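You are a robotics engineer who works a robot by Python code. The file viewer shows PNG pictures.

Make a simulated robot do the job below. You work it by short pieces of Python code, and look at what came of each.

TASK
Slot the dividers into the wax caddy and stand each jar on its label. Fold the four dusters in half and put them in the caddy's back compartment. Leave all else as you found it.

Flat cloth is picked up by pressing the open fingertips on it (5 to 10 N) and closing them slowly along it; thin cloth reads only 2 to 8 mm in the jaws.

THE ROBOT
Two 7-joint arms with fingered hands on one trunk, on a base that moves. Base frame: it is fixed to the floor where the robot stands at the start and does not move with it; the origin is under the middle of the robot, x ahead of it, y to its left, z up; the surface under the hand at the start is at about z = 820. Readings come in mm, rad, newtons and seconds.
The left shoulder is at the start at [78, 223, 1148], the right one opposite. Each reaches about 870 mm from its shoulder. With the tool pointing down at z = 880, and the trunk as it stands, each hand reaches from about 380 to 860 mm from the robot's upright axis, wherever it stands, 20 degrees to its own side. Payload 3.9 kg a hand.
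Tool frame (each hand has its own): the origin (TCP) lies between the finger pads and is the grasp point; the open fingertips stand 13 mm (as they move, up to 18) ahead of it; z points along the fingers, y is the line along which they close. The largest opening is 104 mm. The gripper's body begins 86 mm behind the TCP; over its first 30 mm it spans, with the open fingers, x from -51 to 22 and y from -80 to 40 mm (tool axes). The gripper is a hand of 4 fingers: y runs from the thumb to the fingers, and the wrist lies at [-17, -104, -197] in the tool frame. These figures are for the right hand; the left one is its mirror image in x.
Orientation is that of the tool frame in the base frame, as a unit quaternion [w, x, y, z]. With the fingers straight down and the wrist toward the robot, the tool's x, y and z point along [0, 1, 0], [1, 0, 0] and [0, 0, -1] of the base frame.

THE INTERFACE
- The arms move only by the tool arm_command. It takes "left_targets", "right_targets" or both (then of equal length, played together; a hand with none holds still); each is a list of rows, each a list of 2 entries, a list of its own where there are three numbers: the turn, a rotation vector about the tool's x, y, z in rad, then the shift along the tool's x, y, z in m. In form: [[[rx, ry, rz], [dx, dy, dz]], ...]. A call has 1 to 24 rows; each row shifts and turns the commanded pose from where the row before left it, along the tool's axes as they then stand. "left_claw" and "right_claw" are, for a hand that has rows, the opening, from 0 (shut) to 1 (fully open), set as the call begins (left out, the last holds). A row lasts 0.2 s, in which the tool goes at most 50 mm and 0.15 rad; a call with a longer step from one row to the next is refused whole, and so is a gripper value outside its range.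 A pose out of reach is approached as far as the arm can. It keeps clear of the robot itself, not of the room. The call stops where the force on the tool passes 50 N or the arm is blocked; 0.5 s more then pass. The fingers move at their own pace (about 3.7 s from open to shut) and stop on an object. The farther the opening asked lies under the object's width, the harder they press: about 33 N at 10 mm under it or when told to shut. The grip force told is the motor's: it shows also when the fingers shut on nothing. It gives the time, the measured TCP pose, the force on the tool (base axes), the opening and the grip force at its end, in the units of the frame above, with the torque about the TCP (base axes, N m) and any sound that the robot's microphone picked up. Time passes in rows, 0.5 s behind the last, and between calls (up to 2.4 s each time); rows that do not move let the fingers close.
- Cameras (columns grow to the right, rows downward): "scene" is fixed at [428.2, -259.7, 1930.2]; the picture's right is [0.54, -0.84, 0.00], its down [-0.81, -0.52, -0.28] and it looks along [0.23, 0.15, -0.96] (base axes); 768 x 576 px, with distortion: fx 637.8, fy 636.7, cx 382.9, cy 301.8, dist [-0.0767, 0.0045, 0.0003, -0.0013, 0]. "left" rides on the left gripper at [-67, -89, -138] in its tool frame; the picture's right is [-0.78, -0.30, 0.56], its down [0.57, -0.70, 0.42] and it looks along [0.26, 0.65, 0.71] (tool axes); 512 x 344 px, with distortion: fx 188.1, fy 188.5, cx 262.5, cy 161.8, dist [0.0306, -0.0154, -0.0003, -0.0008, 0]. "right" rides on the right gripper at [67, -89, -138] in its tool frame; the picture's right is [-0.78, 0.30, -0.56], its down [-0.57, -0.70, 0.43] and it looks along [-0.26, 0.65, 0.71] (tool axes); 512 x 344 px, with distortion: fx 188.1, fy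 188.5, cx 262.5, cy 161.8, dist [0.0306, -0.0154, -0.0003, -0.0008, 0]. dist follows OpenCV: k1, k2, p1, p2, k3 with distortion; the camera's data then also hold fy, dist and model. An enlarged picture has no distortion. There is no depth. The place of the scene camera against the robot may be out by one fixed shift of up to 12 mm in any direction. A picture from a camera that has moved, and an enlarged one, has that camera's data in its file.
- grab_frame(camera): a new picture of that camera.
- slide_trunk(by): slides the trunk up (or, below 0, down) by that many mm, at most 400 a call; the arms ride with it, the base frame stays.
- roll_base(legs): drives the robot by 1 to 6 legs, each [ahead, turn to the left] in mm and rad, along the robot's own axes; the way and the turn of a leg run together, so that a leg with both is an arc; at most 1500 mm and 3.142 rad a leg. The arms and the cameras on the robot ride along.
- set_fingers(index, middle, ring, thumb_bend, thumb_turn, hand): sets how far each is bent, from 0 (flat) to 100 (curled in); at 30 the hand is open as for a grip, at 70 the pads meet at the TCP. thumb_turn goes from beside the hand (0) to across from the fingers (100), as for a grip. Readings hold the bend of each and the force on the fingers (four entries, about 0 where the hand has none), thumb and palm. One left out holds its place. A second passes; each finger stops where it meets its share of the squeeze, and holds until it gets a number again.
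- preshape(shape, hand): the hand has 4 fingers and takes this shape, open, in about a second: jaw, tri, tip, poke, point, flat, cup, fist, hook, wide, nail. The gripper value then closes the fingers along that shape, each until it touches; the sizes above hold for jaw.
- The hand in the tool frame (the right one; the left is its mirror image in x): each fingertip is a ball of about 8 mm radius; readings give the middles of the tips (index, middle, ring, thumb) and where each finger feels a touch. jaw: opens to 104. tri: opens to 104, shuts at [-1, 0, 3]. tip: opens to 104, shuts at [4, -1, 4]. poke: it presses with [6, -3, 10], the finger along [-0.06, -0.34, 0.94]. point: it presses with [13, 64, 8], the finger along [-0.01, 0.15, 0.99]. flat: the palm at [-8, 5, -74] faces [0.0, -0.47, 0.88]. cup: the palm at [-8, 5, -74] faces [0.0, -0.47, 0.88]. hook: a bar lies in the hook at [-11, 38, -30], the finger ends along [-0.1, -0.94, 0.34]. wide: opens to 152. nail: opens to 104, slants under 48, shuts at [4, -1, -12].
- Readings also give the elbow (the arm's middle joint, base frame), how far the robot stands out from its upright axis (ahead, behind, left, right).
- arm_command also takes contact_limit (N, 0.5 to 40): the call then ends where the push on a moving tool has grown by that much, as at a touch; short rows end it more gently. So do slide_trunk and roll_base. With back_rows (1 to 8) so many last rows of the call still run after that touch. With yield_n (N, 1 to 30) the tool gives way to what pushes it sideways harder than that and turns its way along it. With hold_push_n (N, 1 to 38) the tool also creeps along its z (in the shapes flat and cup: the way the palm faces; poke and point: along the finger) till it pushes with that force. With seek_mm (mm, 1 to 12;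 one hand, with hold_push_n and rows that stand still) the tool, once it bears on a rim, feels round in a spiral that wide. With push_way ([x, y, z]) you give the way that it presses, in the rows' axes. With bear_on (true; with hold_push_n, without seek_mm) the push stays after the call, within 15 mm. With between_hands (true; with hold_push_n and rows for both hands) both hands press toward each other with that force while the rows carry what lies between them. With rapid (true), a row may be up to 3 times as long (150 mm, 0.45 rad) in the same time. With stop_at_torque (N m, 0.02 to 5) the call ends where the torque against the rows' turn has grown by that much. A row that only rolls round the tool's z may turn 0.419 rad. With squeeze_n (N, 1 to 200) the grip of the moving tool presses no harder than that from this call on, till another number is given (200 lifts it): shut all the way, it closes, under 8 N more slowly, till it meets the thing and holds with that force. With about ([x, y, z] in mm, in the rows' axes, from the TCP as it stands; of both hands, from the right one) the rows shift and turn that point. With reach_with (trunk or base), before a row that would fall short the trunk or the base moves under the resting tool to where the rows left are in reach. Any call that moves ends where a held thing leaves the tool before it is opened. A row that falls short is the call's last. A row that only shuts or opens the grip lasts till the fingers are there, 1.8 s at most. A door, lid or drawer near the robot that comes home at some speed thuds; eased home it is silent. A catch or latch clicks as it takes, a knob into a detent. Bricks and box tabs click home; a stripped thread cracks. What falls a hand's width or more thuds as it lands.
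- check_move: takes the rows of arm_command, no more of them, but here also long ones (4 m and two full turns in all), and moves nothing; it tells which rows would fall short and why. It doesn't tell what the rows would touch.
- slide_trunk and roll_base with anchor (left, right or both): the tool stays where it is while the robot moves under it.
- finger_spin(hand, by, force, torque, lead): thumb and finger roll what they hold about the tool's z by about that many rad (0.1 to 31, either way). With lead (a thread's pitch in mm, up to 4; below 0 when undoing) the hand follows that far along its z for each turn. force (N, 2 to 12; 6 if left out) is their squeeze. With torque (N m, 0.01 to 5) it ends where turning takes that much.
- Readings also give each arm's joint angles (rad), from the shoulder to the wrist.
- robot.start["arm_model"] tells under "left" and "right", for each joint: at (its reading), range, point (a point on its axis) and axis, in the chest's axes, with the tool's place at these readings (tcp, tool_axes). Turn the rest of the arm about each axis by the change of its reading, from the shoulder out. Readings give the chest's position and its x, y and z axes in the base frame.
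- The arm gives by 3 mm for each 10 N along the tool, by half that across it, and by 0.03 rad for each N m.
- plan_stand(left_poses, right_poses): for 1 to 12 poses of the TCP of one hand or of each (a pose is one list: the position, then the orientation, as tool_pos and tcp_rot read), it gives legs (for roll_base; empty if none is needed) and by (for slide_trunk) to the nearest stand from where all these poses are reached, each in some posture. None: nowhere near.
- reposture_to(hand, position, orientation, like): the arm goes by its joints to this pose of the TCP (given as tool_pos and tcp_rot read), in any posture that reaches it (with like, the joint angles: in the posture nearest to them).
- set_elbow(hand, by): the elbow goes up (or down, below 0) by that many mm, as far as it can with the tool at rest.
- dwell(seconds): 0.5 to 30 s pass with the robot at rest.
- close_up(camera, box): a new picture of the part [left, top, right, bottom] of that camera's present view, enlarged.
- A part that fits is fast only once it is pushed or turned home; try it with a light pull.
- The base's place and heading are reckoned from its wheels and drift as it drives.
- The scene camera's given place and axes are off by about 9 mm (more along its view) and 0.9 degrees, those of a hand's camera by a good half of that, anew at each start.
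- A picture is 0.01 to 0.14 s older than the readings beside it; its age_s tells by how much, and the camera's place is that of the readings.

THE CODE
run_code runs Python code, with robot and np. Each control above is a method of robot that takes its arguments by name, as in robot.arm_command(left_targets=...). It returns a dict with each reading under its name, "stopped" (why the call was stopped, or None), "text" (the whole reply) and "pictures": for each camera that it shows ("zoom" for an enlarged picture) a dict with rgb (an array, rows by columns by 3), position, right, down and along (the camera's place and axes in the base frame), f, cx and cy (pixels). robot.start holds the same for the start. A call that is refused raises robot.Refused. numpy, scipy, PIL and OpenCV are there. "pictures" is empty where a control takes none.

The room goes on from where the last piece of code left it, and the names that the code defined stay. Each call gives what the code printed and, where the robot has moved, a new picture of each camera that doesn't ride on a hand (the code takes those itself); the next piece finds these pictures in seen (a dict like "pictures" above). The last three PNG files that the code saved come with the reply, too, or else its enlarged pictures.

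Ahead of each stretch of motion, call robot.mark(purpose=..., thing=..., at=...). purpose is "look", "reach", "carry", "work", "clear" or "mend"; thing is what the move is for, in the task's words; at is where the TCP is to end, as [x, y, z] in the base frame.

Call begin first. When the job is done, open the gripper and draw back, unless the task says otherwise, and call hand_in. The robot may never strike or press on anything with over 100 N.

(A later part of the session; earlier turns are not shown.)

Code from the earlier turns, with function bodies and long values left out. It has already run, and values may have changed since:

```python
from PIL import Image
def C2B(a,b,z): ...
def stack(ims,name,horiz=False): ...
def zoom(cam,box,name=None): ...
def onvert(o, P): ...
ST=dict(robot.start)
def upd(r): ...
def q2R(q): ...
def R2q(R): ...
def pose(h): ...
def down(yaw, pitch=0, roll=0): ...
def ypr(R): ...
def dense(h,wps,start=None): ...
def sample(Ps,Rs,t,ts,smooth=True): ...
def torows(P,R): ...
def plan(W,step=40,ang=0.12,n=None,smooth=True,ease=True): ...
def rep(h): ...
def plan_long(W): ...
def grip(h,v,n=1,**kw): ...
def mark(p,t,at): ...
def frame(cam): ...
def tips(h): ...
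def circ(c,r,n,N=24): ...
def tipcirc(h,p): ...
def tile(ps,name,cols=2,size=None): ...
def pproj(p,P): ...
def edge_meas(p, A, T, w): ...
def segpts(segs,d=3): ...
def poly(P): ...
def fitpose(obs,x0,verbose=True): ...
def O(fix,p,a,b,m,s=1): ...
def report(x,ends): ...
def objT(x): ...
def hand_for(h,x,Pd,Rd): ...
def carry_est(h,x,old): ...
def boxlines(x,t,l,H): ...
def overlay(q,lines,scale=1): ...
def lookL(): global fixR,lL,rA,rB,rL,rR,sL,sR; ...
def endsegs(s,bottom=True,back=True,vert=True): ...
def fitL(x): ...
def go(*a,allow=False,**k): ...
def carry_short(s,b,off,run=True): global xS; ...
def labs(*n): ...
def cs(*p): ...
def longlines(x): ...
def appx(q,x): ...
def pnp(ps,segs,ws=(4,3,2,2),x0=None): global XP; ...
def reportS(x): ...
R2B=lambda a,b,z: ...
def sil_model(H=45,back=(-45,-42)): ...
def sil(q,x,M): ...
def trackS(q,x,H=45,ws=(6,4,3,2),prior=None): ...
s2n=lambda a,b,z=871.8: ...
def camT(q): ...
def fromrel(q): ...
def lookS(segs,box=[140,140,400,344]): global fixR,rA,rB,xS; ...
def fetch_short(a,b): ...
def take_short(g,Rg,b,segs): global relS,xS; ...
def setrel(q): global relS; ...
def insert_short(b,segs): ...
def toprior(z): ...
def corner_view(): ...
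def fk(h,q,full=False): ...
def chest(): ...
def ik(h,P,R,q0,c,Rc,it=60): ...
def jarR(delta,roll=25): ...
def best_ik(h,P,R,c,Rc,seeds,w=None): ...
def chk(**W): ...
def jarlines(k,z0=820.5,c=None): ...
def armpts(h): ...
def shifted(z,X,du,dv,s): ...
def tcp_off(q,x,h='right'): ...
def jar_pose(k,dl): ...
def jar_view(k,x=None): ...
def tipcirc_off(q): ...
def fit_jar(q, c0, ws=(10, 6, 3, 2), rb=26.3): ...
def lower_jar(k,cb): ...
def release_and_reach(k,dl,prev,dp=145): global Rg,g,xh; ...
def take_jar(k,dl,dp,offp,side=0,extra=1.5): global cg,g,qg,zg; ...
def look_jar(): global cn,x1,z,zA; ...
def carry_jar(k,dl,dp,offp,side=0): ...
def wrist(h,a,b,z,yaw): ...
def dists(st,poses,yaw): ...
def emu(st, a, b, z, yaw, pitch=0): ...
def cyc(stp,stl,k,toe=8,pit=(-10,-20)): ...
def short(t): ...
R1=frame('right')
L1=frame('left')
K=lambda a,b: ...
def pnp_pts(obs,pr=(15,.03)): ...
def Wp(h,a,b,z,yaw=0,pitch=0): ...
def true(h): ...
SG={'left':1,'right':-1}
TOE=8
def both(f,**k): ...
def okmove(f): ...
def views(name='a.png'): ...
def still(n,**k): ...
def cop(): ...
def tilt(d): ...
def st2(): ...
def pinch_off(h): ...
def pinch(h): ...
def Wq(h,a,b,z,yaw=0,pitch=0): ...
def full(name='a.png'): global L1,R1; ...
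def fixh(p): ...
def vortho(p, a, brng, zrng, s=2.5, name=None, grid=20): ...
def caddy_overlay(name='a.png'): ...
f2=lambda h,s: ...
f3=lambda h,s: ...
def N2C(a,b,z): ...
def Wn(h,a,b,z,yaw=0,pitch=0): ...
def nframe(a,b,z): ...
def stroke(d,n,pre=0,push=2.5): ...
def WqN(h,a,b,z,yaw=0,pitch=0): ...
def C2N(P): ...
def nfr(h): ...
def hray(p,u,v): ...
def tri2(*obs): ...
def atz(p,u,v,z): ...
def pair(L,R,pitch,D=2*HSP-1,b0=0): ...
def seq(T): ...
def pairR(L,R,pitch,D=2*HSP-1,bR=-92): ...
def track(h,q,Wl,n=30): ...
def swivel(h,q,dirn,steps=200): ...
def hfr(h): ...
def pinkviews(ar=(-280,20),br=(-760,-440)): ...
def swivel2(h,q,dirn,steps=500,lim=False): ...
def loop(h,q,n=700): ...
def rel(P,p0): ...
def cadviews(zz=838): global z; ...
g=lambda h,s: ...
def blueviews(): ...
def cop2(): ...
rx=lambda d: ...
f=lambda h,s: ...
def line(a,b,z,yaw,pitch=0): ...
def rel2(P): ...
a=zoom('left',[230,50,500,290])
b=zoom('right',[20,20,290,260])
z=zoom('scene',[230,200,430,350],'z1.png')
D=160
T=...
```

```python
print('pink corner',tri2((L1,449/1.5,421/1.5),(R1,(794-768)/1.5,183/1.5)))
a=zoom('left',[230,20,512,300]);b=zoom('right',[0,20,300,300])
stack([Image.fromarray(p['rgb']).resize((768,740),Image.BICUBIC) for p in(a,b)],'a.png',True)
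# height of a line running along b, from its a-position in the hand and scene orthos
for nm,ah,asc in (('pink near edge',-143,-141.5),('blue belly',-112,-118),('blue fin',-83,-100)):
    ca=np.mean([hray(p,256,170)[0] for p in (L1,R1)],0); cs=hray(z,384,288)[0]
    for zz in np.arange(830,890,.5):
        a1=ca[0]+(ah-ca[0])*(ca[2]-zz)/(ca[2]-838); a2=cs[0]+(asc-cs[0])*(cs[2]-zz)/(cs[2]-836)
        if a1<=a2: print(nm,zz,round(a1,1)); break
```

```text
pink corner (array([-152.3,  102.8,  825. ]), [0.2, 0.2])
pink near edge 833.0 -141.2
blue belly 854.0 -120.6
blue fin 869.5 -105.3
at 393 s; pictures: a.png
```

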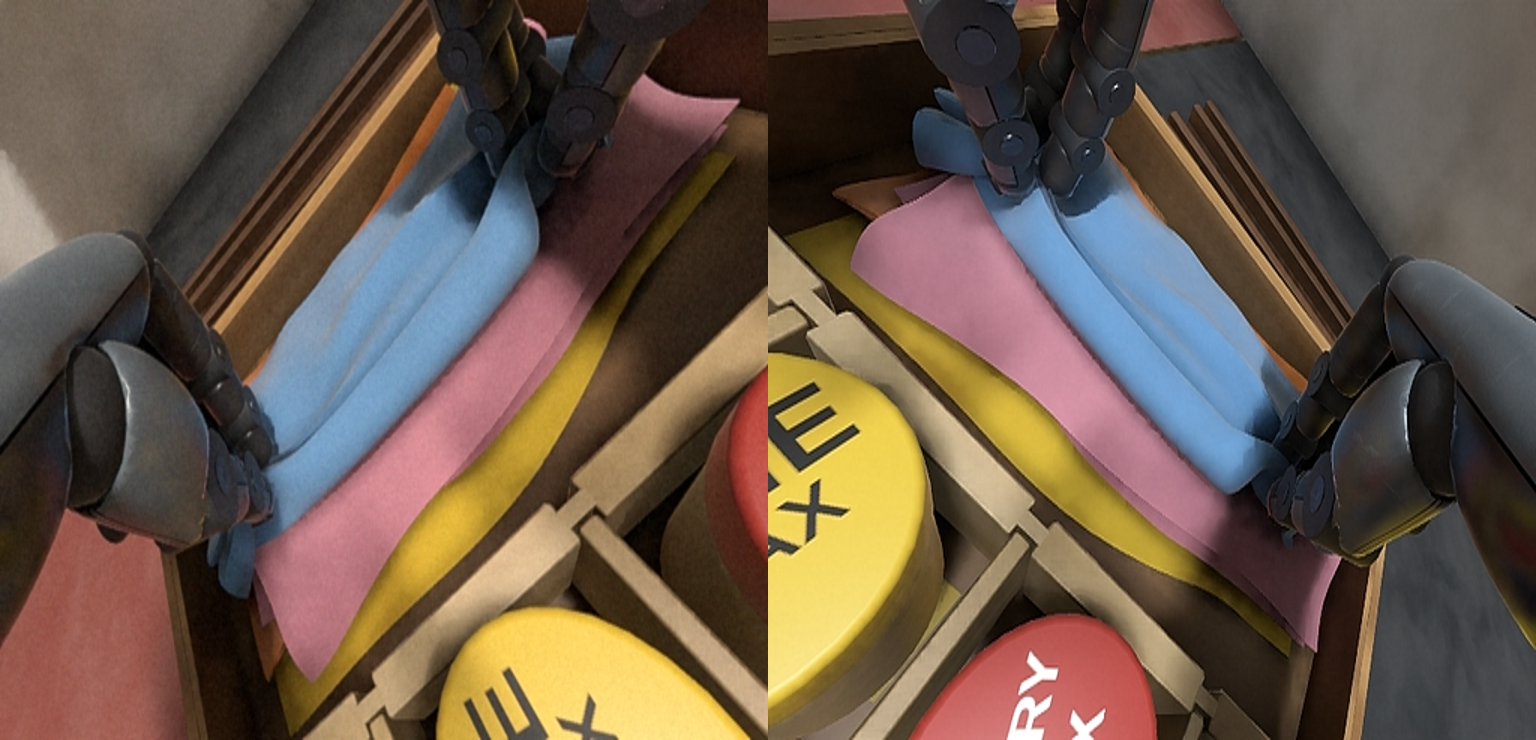

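```python
T=[pair((-113,873),(-116,872),1,D)]
r=both(seq(T),step=7)
mark('clear','blue duster',C2B(*N2C(-118,0,930)))
P0={h:C2N(true(h)) for h in SG}; print(P0)
r=still(1,left_claw=.17,right_claw=.17)
f=lambda h,s:[Wn(h,-124,P0[h][1],870,-s*TOE,-3),Wn(h,-126,P0[h][1]+s*2,888,-s*TOE,-4),Wn(h,-112,s*90,935,-s*TOE,-4)]
okmove(f)
r=both(f,step=12)
cadviews()
```

```text
left [525.1  26.5 872.5] [3.97, -0.97, -0.03] F [0.7, -1.3, -0.1] M [0.03, 0.03, 0.03] gap 0.0 grip 25.1 elb [100.9, 187.8, 1108.0]
right [ 560.7 -130.7  873.5] [20.05, -1.47, -0.09] F [-0.5, 1.0, 0.2] M [0.05, -0.04, 0.01] gap 0.0 grip 24.8 elb [485.0, -533.9, 1053.1]
["left joints allow a turn about the tool's z of: [3.84, -0.524]", "right joints allow a turn about the tool's z of: [0.873, -4.189]"]
{'left': array([-111.8,   80. ,  872.8]), 'right': array([-112.7,  -80. ,  871.5])}
left [-104.25   79.38  872.9 ] F [0.2, -0.1, 0.0] gap 19.5 grip 0.1 [0.0, 0.1, 0.1, 0.0, 0.0, 0.0] [[-8.3, 16.7, 4.2], [11.3, 16.9, 3.9], [30.0, -7.1, -53.5], [-0.2, -17.9, 3.5]]
right [-98.18 -81.08 871.5 ] F [-0.2, -0.4, -0.3] gap 17.1 grip 0.1 [0.0, 0.0, 0.0, 0.0, 0.0, 0.1] [[7.8, 17.2, 3.8], [-11.2, 16.9, 3.8], [-30.5, -6.6, -53.8], [-0.6, -17.8, 3.2]]
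[] None 395.0
3 rows: every row is in reach
left fingertips at the last pose, as now bent (base frame): [[540.0, 29.0, 930.0], [538.0, 48.0, 930.0], [517.0, 65.0, 989.0], [505.0, 34.0, 933.0]]
right fingertips at the last pose, as now bent (base frame): [[576.0, -127.0, 931.0], [583.0, -145.0, 931.0], [571.0, -170.0, 991.0], [546.0, -147.0, 935.0]]
left [523.   35.9 935.5] [4.38, 3.98, -0.09] F [0.3, -0.3, -0.2] M [0.04, 0.03, 0.02] gap 19.5 grip 0.0 elb [108.9, 190.9, 1161.1]
right [ 564.3 -140.   936.2] [20.45, 4.13, -0.08] F [-0.3, 0.1, -0.1] M [0.0, -0.04, 0.0] gap 16.7 grip 0.1 elb [493.9, -534.1, 1080.9]
["left joints allow a turn about the tool's z of: [3.84, -0.698]", "right joints allow a turn about the tool's z of: [1.047, -3.142]"]
left [-104.7   88.8  935.8] F [0.3, -0.3, -0.2] gap 19.5 grip 0.0 [0.0, 0.0, 0.0, 0.0, 0.0, 0.0] [[-8.5, 15.4, 4.0], [11.3, 16.9, 3.9], [30.0, -7.1, -53.5], [-0.2, -17.9, 3.5]] elb [-475.38  317.56 1161.1 ]
right [-96.51 -90.51 934.2 ] F [-0.3, 0.1, -0.1] gap 16.7 grip 0.1 [0.0, 0.0, 0.0, 0.0, 0.0, 0.0] [[7.8, 17.2, 3.8], [-11.2, 16.9, 3.8], [-30.5, -6.6, -53.8], [-0.1, -16.8, 3.4]] elb [-223.57 -463.75 1080.9 ]
None 397.7
at 398 s; pictures: scene, a.png, o2.png, o1.png
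```

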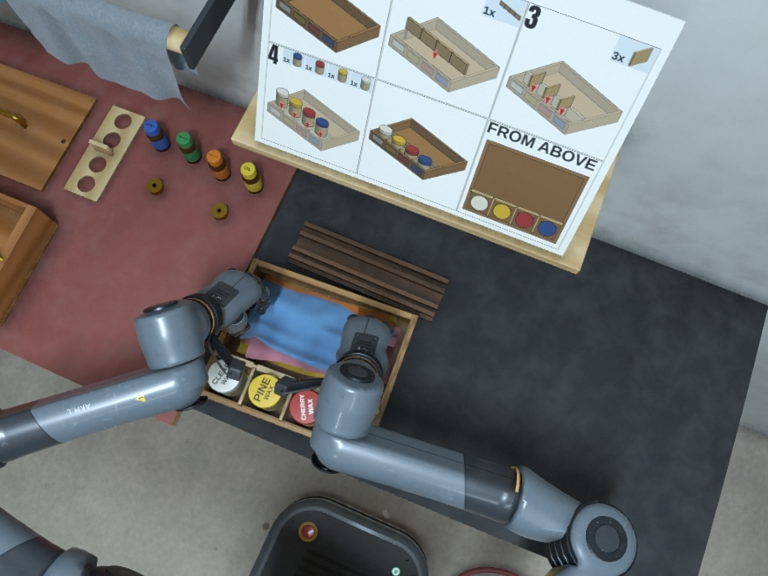

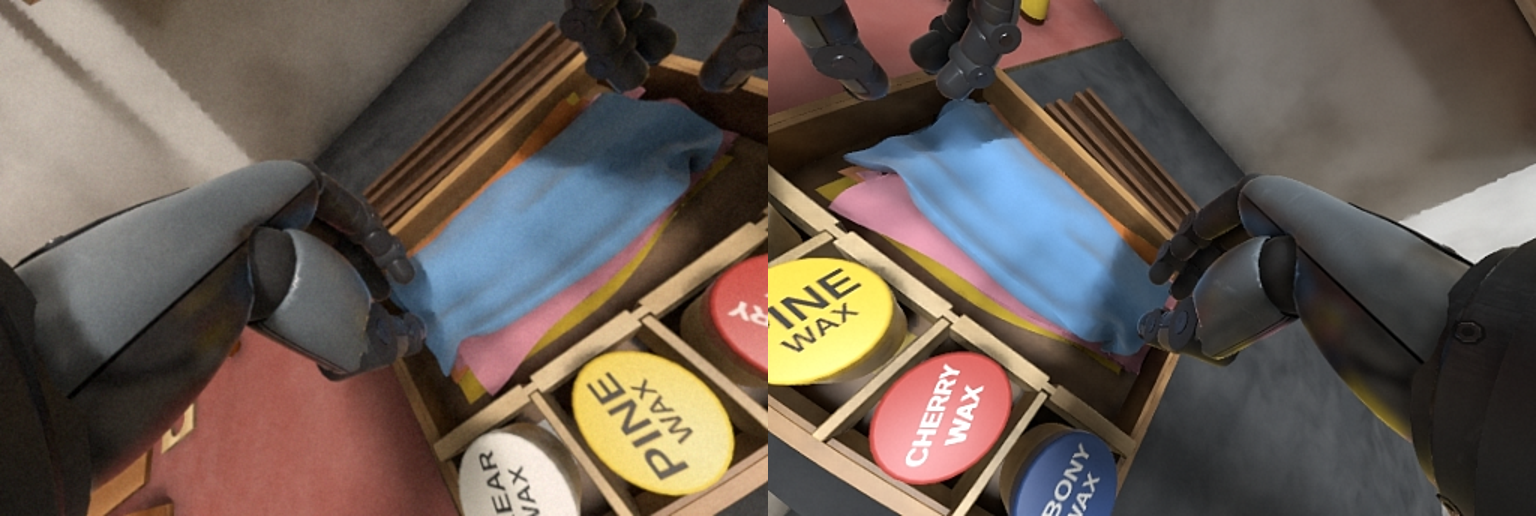

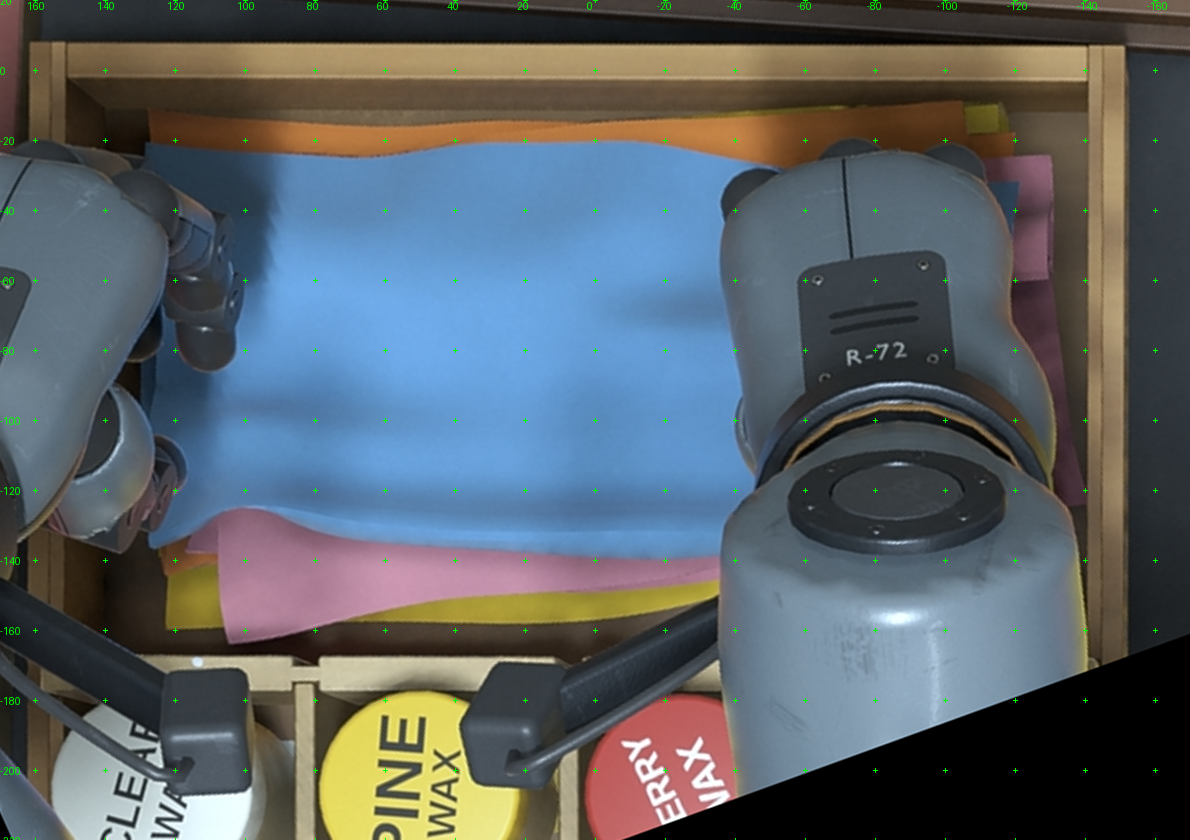

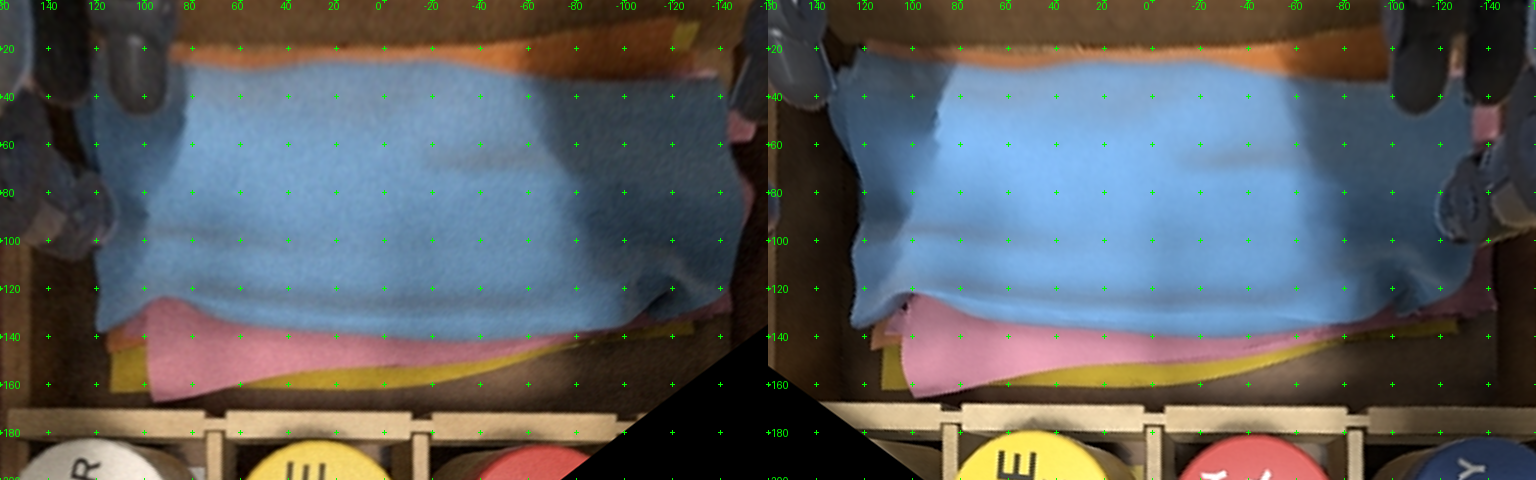

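```python
st2()
```

```text
left [-104.7   88.8  935.8] F [0.3, -0.3, -0.2] gap 19.5 grip 0.0 [0.0, 0.0, 0.0, 0.0, 0.0, 0.0] [[-8.5, 15.4, 4.0], [11.3, 16.9, 3.9], [30.0, -7.1, -53.5], [-0.2, -17.9, 3.5]] elb [-475.38  317.56 1161.1 ]
right [-96.51 -90.51 934.2 ] F [-0.3, 0.1, -0.1] gap 16.7 grip 0.1 [0.0, 0.0, 0.0, 0.0, 0.0, 0.0] [[7.8, 17.2, 3.8], [-11.2, 16.9, 3.8], [-30.5, -6.6, -53.8], [-0.1, -16.8, 3.4]] elb [-223.57 -463.75 1080.9 ]
None 397.7
at 398 s; pictures: none, as the robot has not moved
```

```python
S=frame('scene')
from PIL import Image
Image.fromarray(S['rgb']).resize((1536,1152),Image.LANCZOS).save('s.png')
f=lambda h,s:[Wp(h,-110,s*110,975,-s*TOE,-8),Wp(h,-170,s*(230 if s>0 else 260),1010,-s*TOE,-15)]
r=both(f,check=True); print(r['text'])
```

```text
7 rows: every row is in reach
left fingertips at the last pose, as now bent (base frame): [[448.0, 156.0, 1001.0], [448.0, 175.0, 1001.0], [439.0, 194.0, 1063.0], [415.0, 163.0, 1011.0]]
right fingertips at the last pose, as now bent (base frame): [[533.0, -308.0, 1004.0], [539.0, -326.0, 1004.0], [537.0, -347.0, 1066.0], [504.0, -326.0, 1014.0]]
every row is in reach
left fingertips at the last pose, as now bent (base frame): [[448.0, 156.0, 1001.0], [448.0, 175.0, 1001.0], [439.0, 194.0, 1063.0], [415.0, 163.0, 1011.0]]
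right fingertips at the last pose, as now bent (base frame): [[533.0, -308.0, 1004.0], [539.0, -326.0, 1004.0], [537.0, -347.0, 1066.0], [504.0, -326.0, 1014.0]]
at 398 s; pictures: scene, s.png
```

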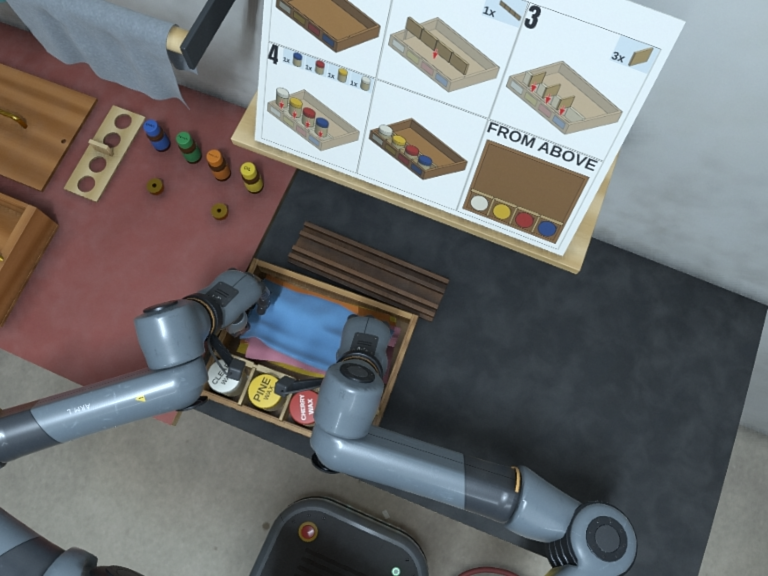

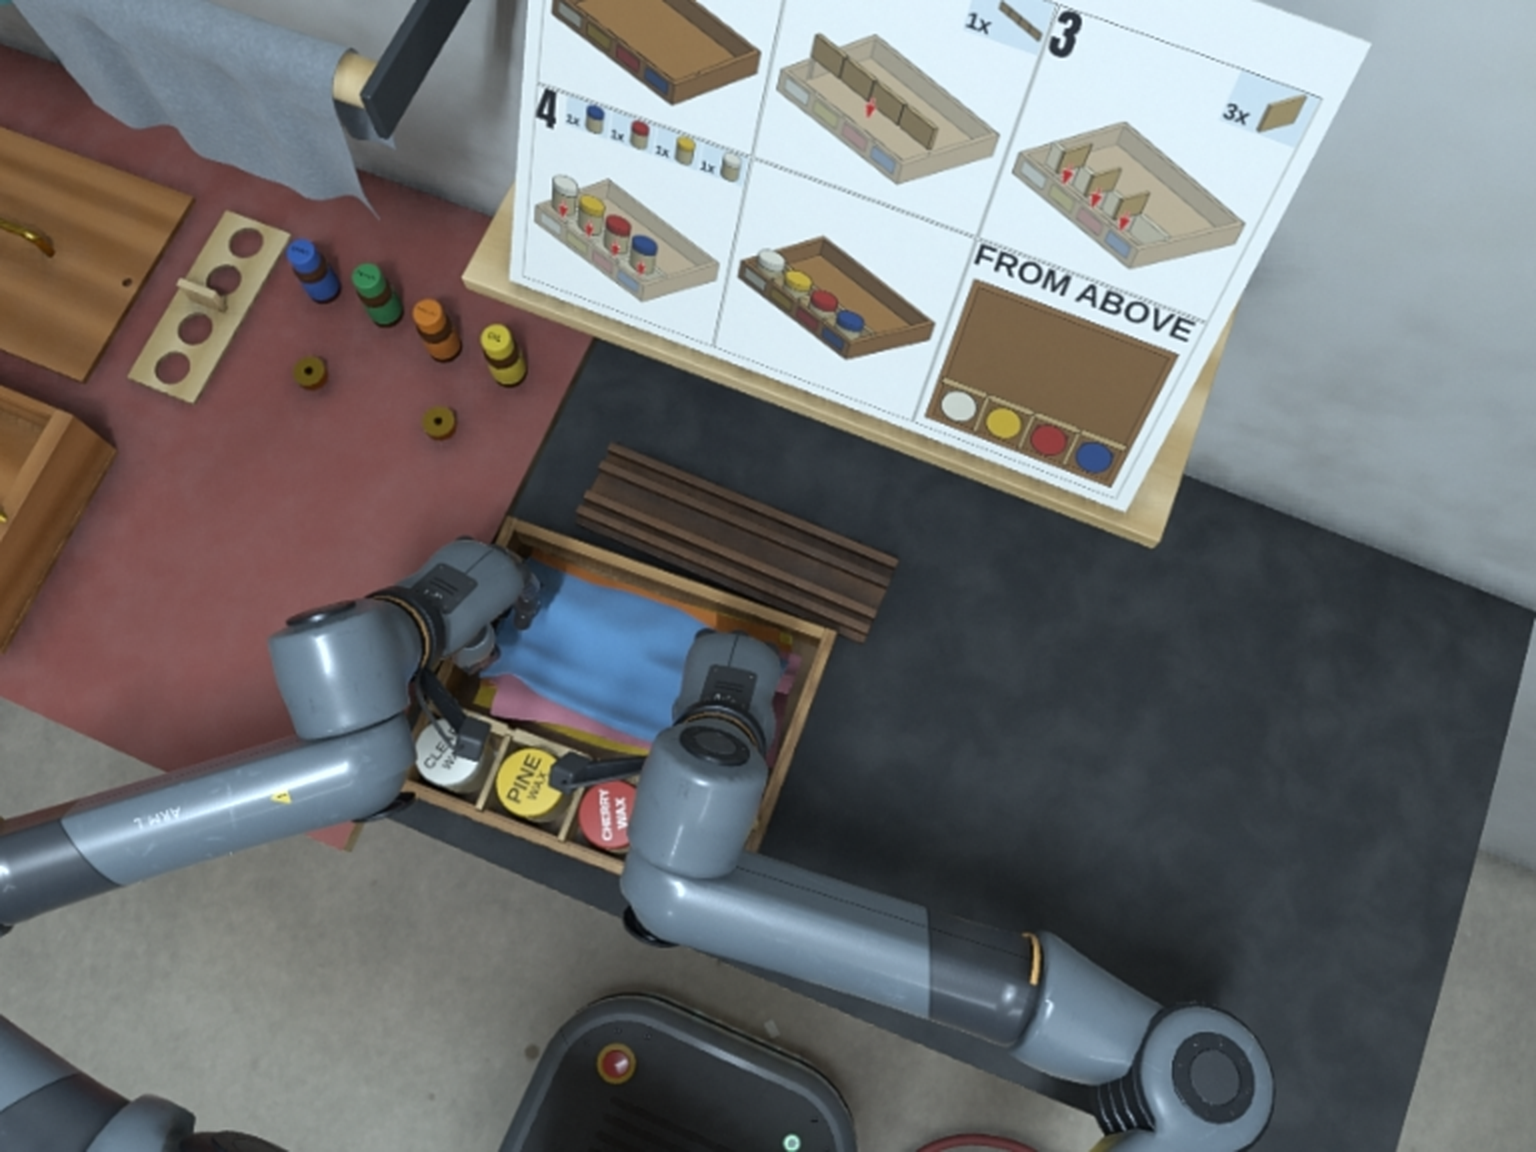

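```python
print([k for k in ST.keys()])
f=lambda h,s:[Wp(h,-110,s*120,975,-s*TOE,-8),Wp(h,-160,s*(250 if s>0 else 280),1020,-s*TOE,-15)]
r=both(f,check=True)
```

```text
['stopped', 'text', 'clock', 'left_tool_pos', 'left_tcp_rot', 'left_wrist_force', 'left_moment', 'left_finger_gap', 'left_grip_force', 'left_shape', 'left_bend', 'left_finger forces', 'left_fingertips', 'left_joint angles', 'left_elbow', 'right_tool_pos', 'right_tcp_rot', 'right_wrist_force', 'right_moment', 'right_finger_gap', 'right_grip_force', 'right_shape', 'right_bend', 'right_finger forces', 'right_fingertips', 'right_joint angles', 'right_elbow', 'trunk travel left (down, up)', 'robot x, y, heading', 'stands out', 'chest position', 'chest axes', 'pictures', 'arm_model', "right joints allow a turn about the tool's z of", 'left_mean force', 'right_mean force', 'right_touch', 'stopped in row 9 (right hand)', 'left hand out of reach, approached as far as the arm can', "left joints allow a turn about the tool's z of", 'stopped in row 8 (right hand)', 'stopped in row 4 (right hand)', 'stopped in row 5 (right hand)', 'stopped in row 3 (right hand)', 'stopped in row 13 (right hand)', 'stopped in row 12 (right hand)', 'stopped in row 18 (right hand)', 'left_touch', 'stopped in row 4 (left hand)', 'stopped in row 1 (right hand)', 'right hand out of reach, approached as far as the arm can', 'stopped in row 10 (right hand)']
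7 rows: every row is in reach
left fingertips at the last pose, as now bent (base frame): [[454.0, 177.0, 1011.0], [454.0, 196.0, 1011.0], [446.0, 215.0, 1073.0], [421.0, 184.0, 1021.0]]
right fingertips at the last pose, as now bent (base frame): [[546.0, -326.0, 1014.0], [552.0, -344.0, 1014.0], [550.0, -365.0, 1076.0], [518.0, -343.0, 1024.0]]
at 398 s; pictures: scene
```

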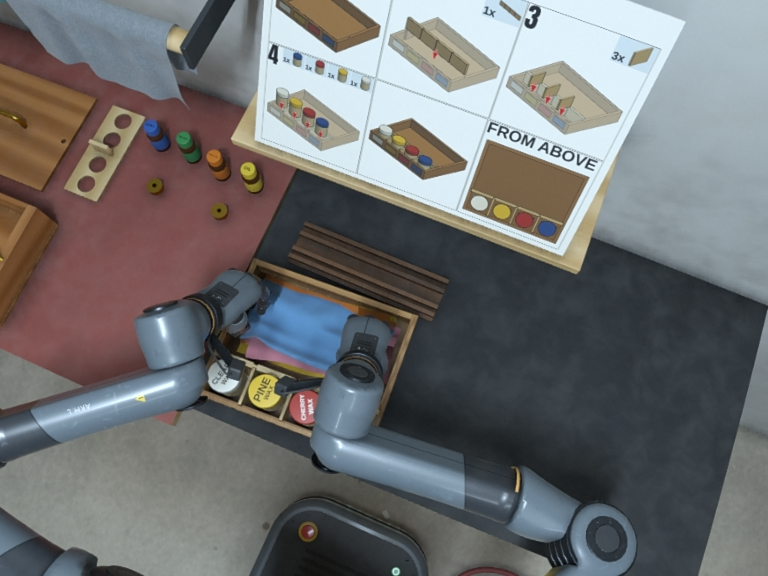

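```python
for h,s in (('left',1),('right',-1)):
    q=ST[h+'_joint angles']; print(h,np.round(q,2))
    for qq,pts,ax in track(h,q,f(h,s)):
        print(np.round(qq,2), np.round(pts[[3,5]]))
    print([j['range'] for j in robot.start['arm_model'][h]['joints']] if 'joints' in robot.start['arm_model'][h] else robot.start['arm_model'][h].keys())
```

```text
left [ 0.    1.64 -0.13  2.4   1.08 -1.03  0.9 ]
[-0.13  1.65  0.17  2.33  1.35 -1.14  0.68] [[-483.  319. 1170.]
 [-173.  151. 1184.]]
[-0.35  1.41  0.66  2.13  1.52 -1.54  0.25] [[-526.  319. 1115.]
 [-197.  277. 1237.]]
dict_keys(['at', 'range', 'point', 'axis', 'slides', 'tcp', 'tool_axes'])
right [ 1.23  0.47 -1.21  1.96  0.75 -1.61  1.44]
[ 1.24  0.54 -1.09  2.05  0.9  -1.72  1.44] [[-221. -481. 1094.]
 [-172. -145. 1186.]]
[ 1.01  1.   -0.69  2.42  1.25 -1.82  1.29] [[-293. -612. 1103.]
 [-196. -301. 1239.]]
dict_keys(['at', 'range', 'point', 'axis', 'slides', 'tcp', 'tool_axes'])
at 398 s; pictures: none, as the robot has not moved
```

```python
print(robot.start['arm_model']['right']['range'])
f=lambda h,s:[Wp(h,-108,s*118,978,-s*TOE,-8),Wp(h,-140,s*(250 if s>0 else 270),1020,-s*TOE,-12)]
okmove(f)
mark('clear','dusters',f('right',-1)[-1][0])
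both(f,lc=1,rc=1,step=22)
st2()
```

```text
[[-1.15192, 2.96706], [-0.40143, 2.56563], [-2.56563, 2.56563], [0.03491, 2.51327], [-2.86234, 2.86234], [-2.00713, 2.00713], [-3.00197, 3.00197]]
7 rows: every row is in reach
left fingertips at the last pose, as now bent (base frame): [[474.0, 181.0, 1012.0], [475.0, 200.0, 1012.0], [462.0, 218.0, 1074.0], [441.0, 188.0, 1020.0]]
right fingertips at the last pose, as now bent (base frame): [[565.0, -312.0, 1015.0], [570.0, -330.0, 1015.0], [566.0, -352.0, 1076.0], [536.0, -330.0, 1023.0]]
left [ 458.4  188.7 1019.3] [2.21, 11.77, 0.15] F [0.4, -0.1, -0.6] M [0.01, 0.03, 0.01] gap 96.7 grip 0.1 elb [62.0, 182.9, 1114.2]
right [ 551.9 -324.8 1021.7] [18.27, 11.8, 0.25] F [-0.3, 0.0, -0.4] M [0.02, -0.04, -0.01] gap 94.9 grip 0.1 elb [452.9, -693.0, 1121.3]
["left joints allow a turn about the tool's z of: [1.571, -2.793]", "right joints allow a turn about the tool's z of: [2.269, -4.014]"]
left [-141.49  250.57 1019.6 ] F [0.4, -0.1, -0.6] gap 96.7 grip 0.1 [0.1, 0.0, 0.1, 0.0, 0.0, 0.0] [[-11.9, 59.1, 2.6], [10.7, 58.9, 4.4], [30.0, -7.1, -53.5], [-0.4, -59.2, 0.9]] elb [-522.96  317.91 1114.2 ]
right [-141.15 -270.27 1019.7 ] F [-0.3, 0.0, -0.4] gap 94.9 grip 0.1 [0.1, 0.0, 0.1, 0.0, 0.1, 0.0] [[11.7, 58.8, 3.4], [-11.7, 60.2, 4.1], [-30.5, -6.6, -53.8], [0.1, -59.4, 1.7]] elb [-291.82 -612.99 1121.3 ]
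None 400.6
at 401 s; pictures: scene
```

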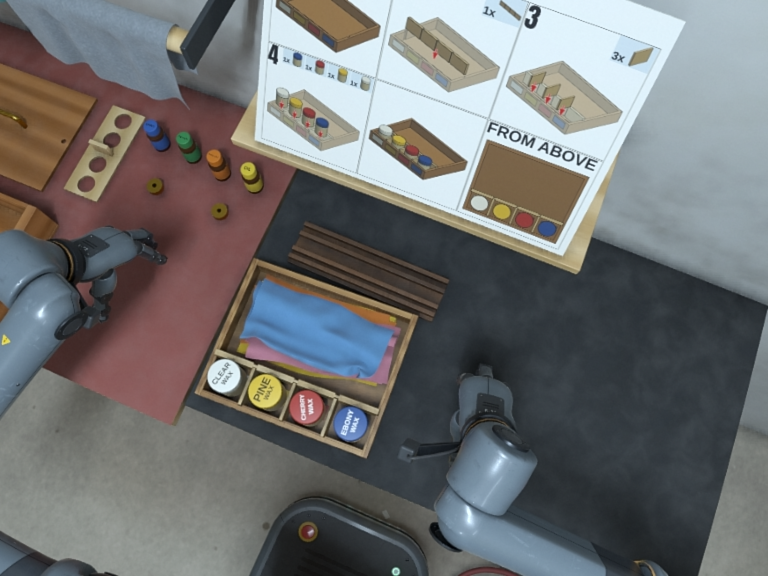

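```python
z=robot.close_up(camera='scene',box=[180,245,440,470])['pictures']['zoom']
Image.fromarray(z['rgb']).save('z.png')
S=frame('scene')
S0=robot.start['pictures']['scene']['rgb']
Image.fromarray(np.hstack([S0,S['rgb']])).save('cmp.png')
Lh=frame('left');Rh=frame('right')
Image.fromarray(np.hstack([Lh['rgb'],Rh['rgb']])).resize((2048,688),Image.LANCZOS).save('h.png')
```

```text
at 404 s; pictures: z.png, cmp.png
```

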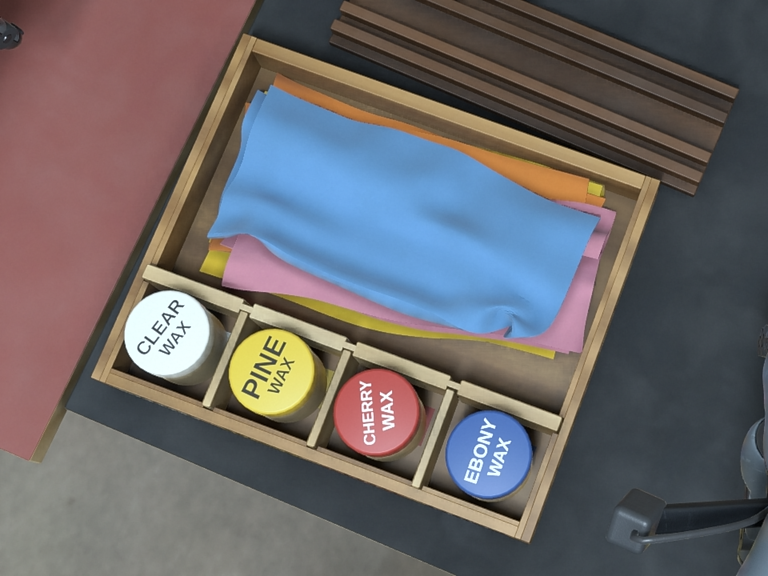

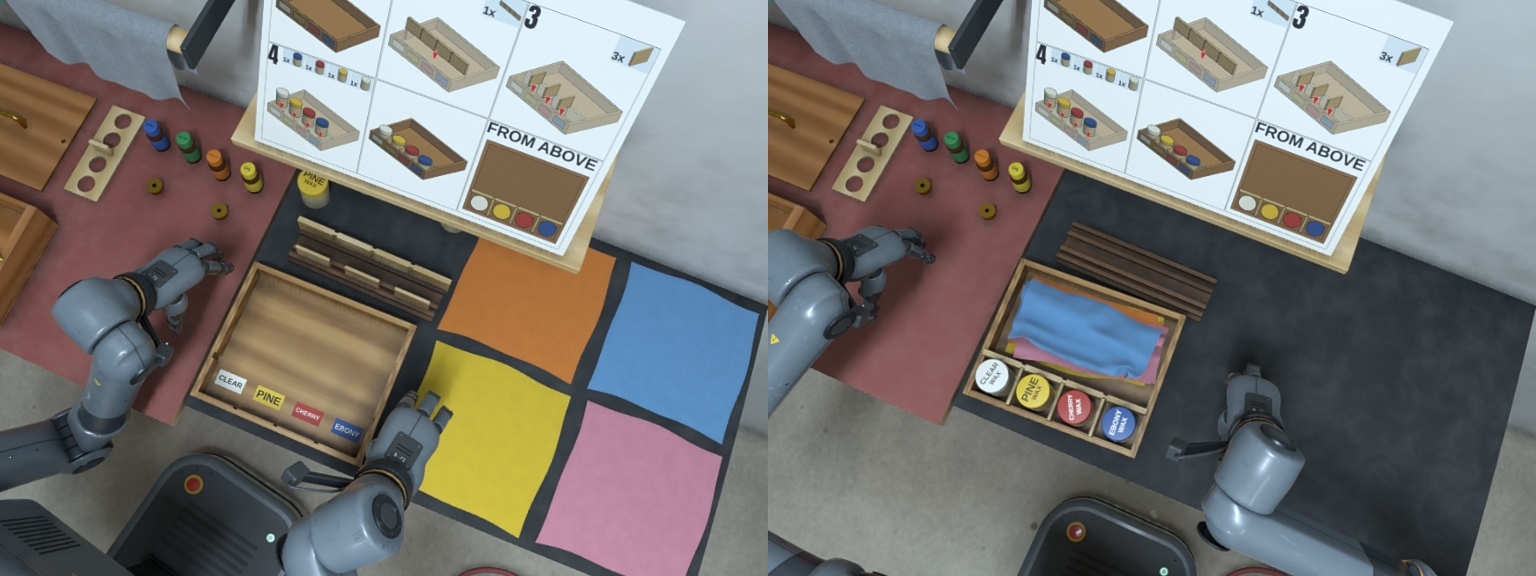

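Request:
hand_in()

```text
Handed in.
```

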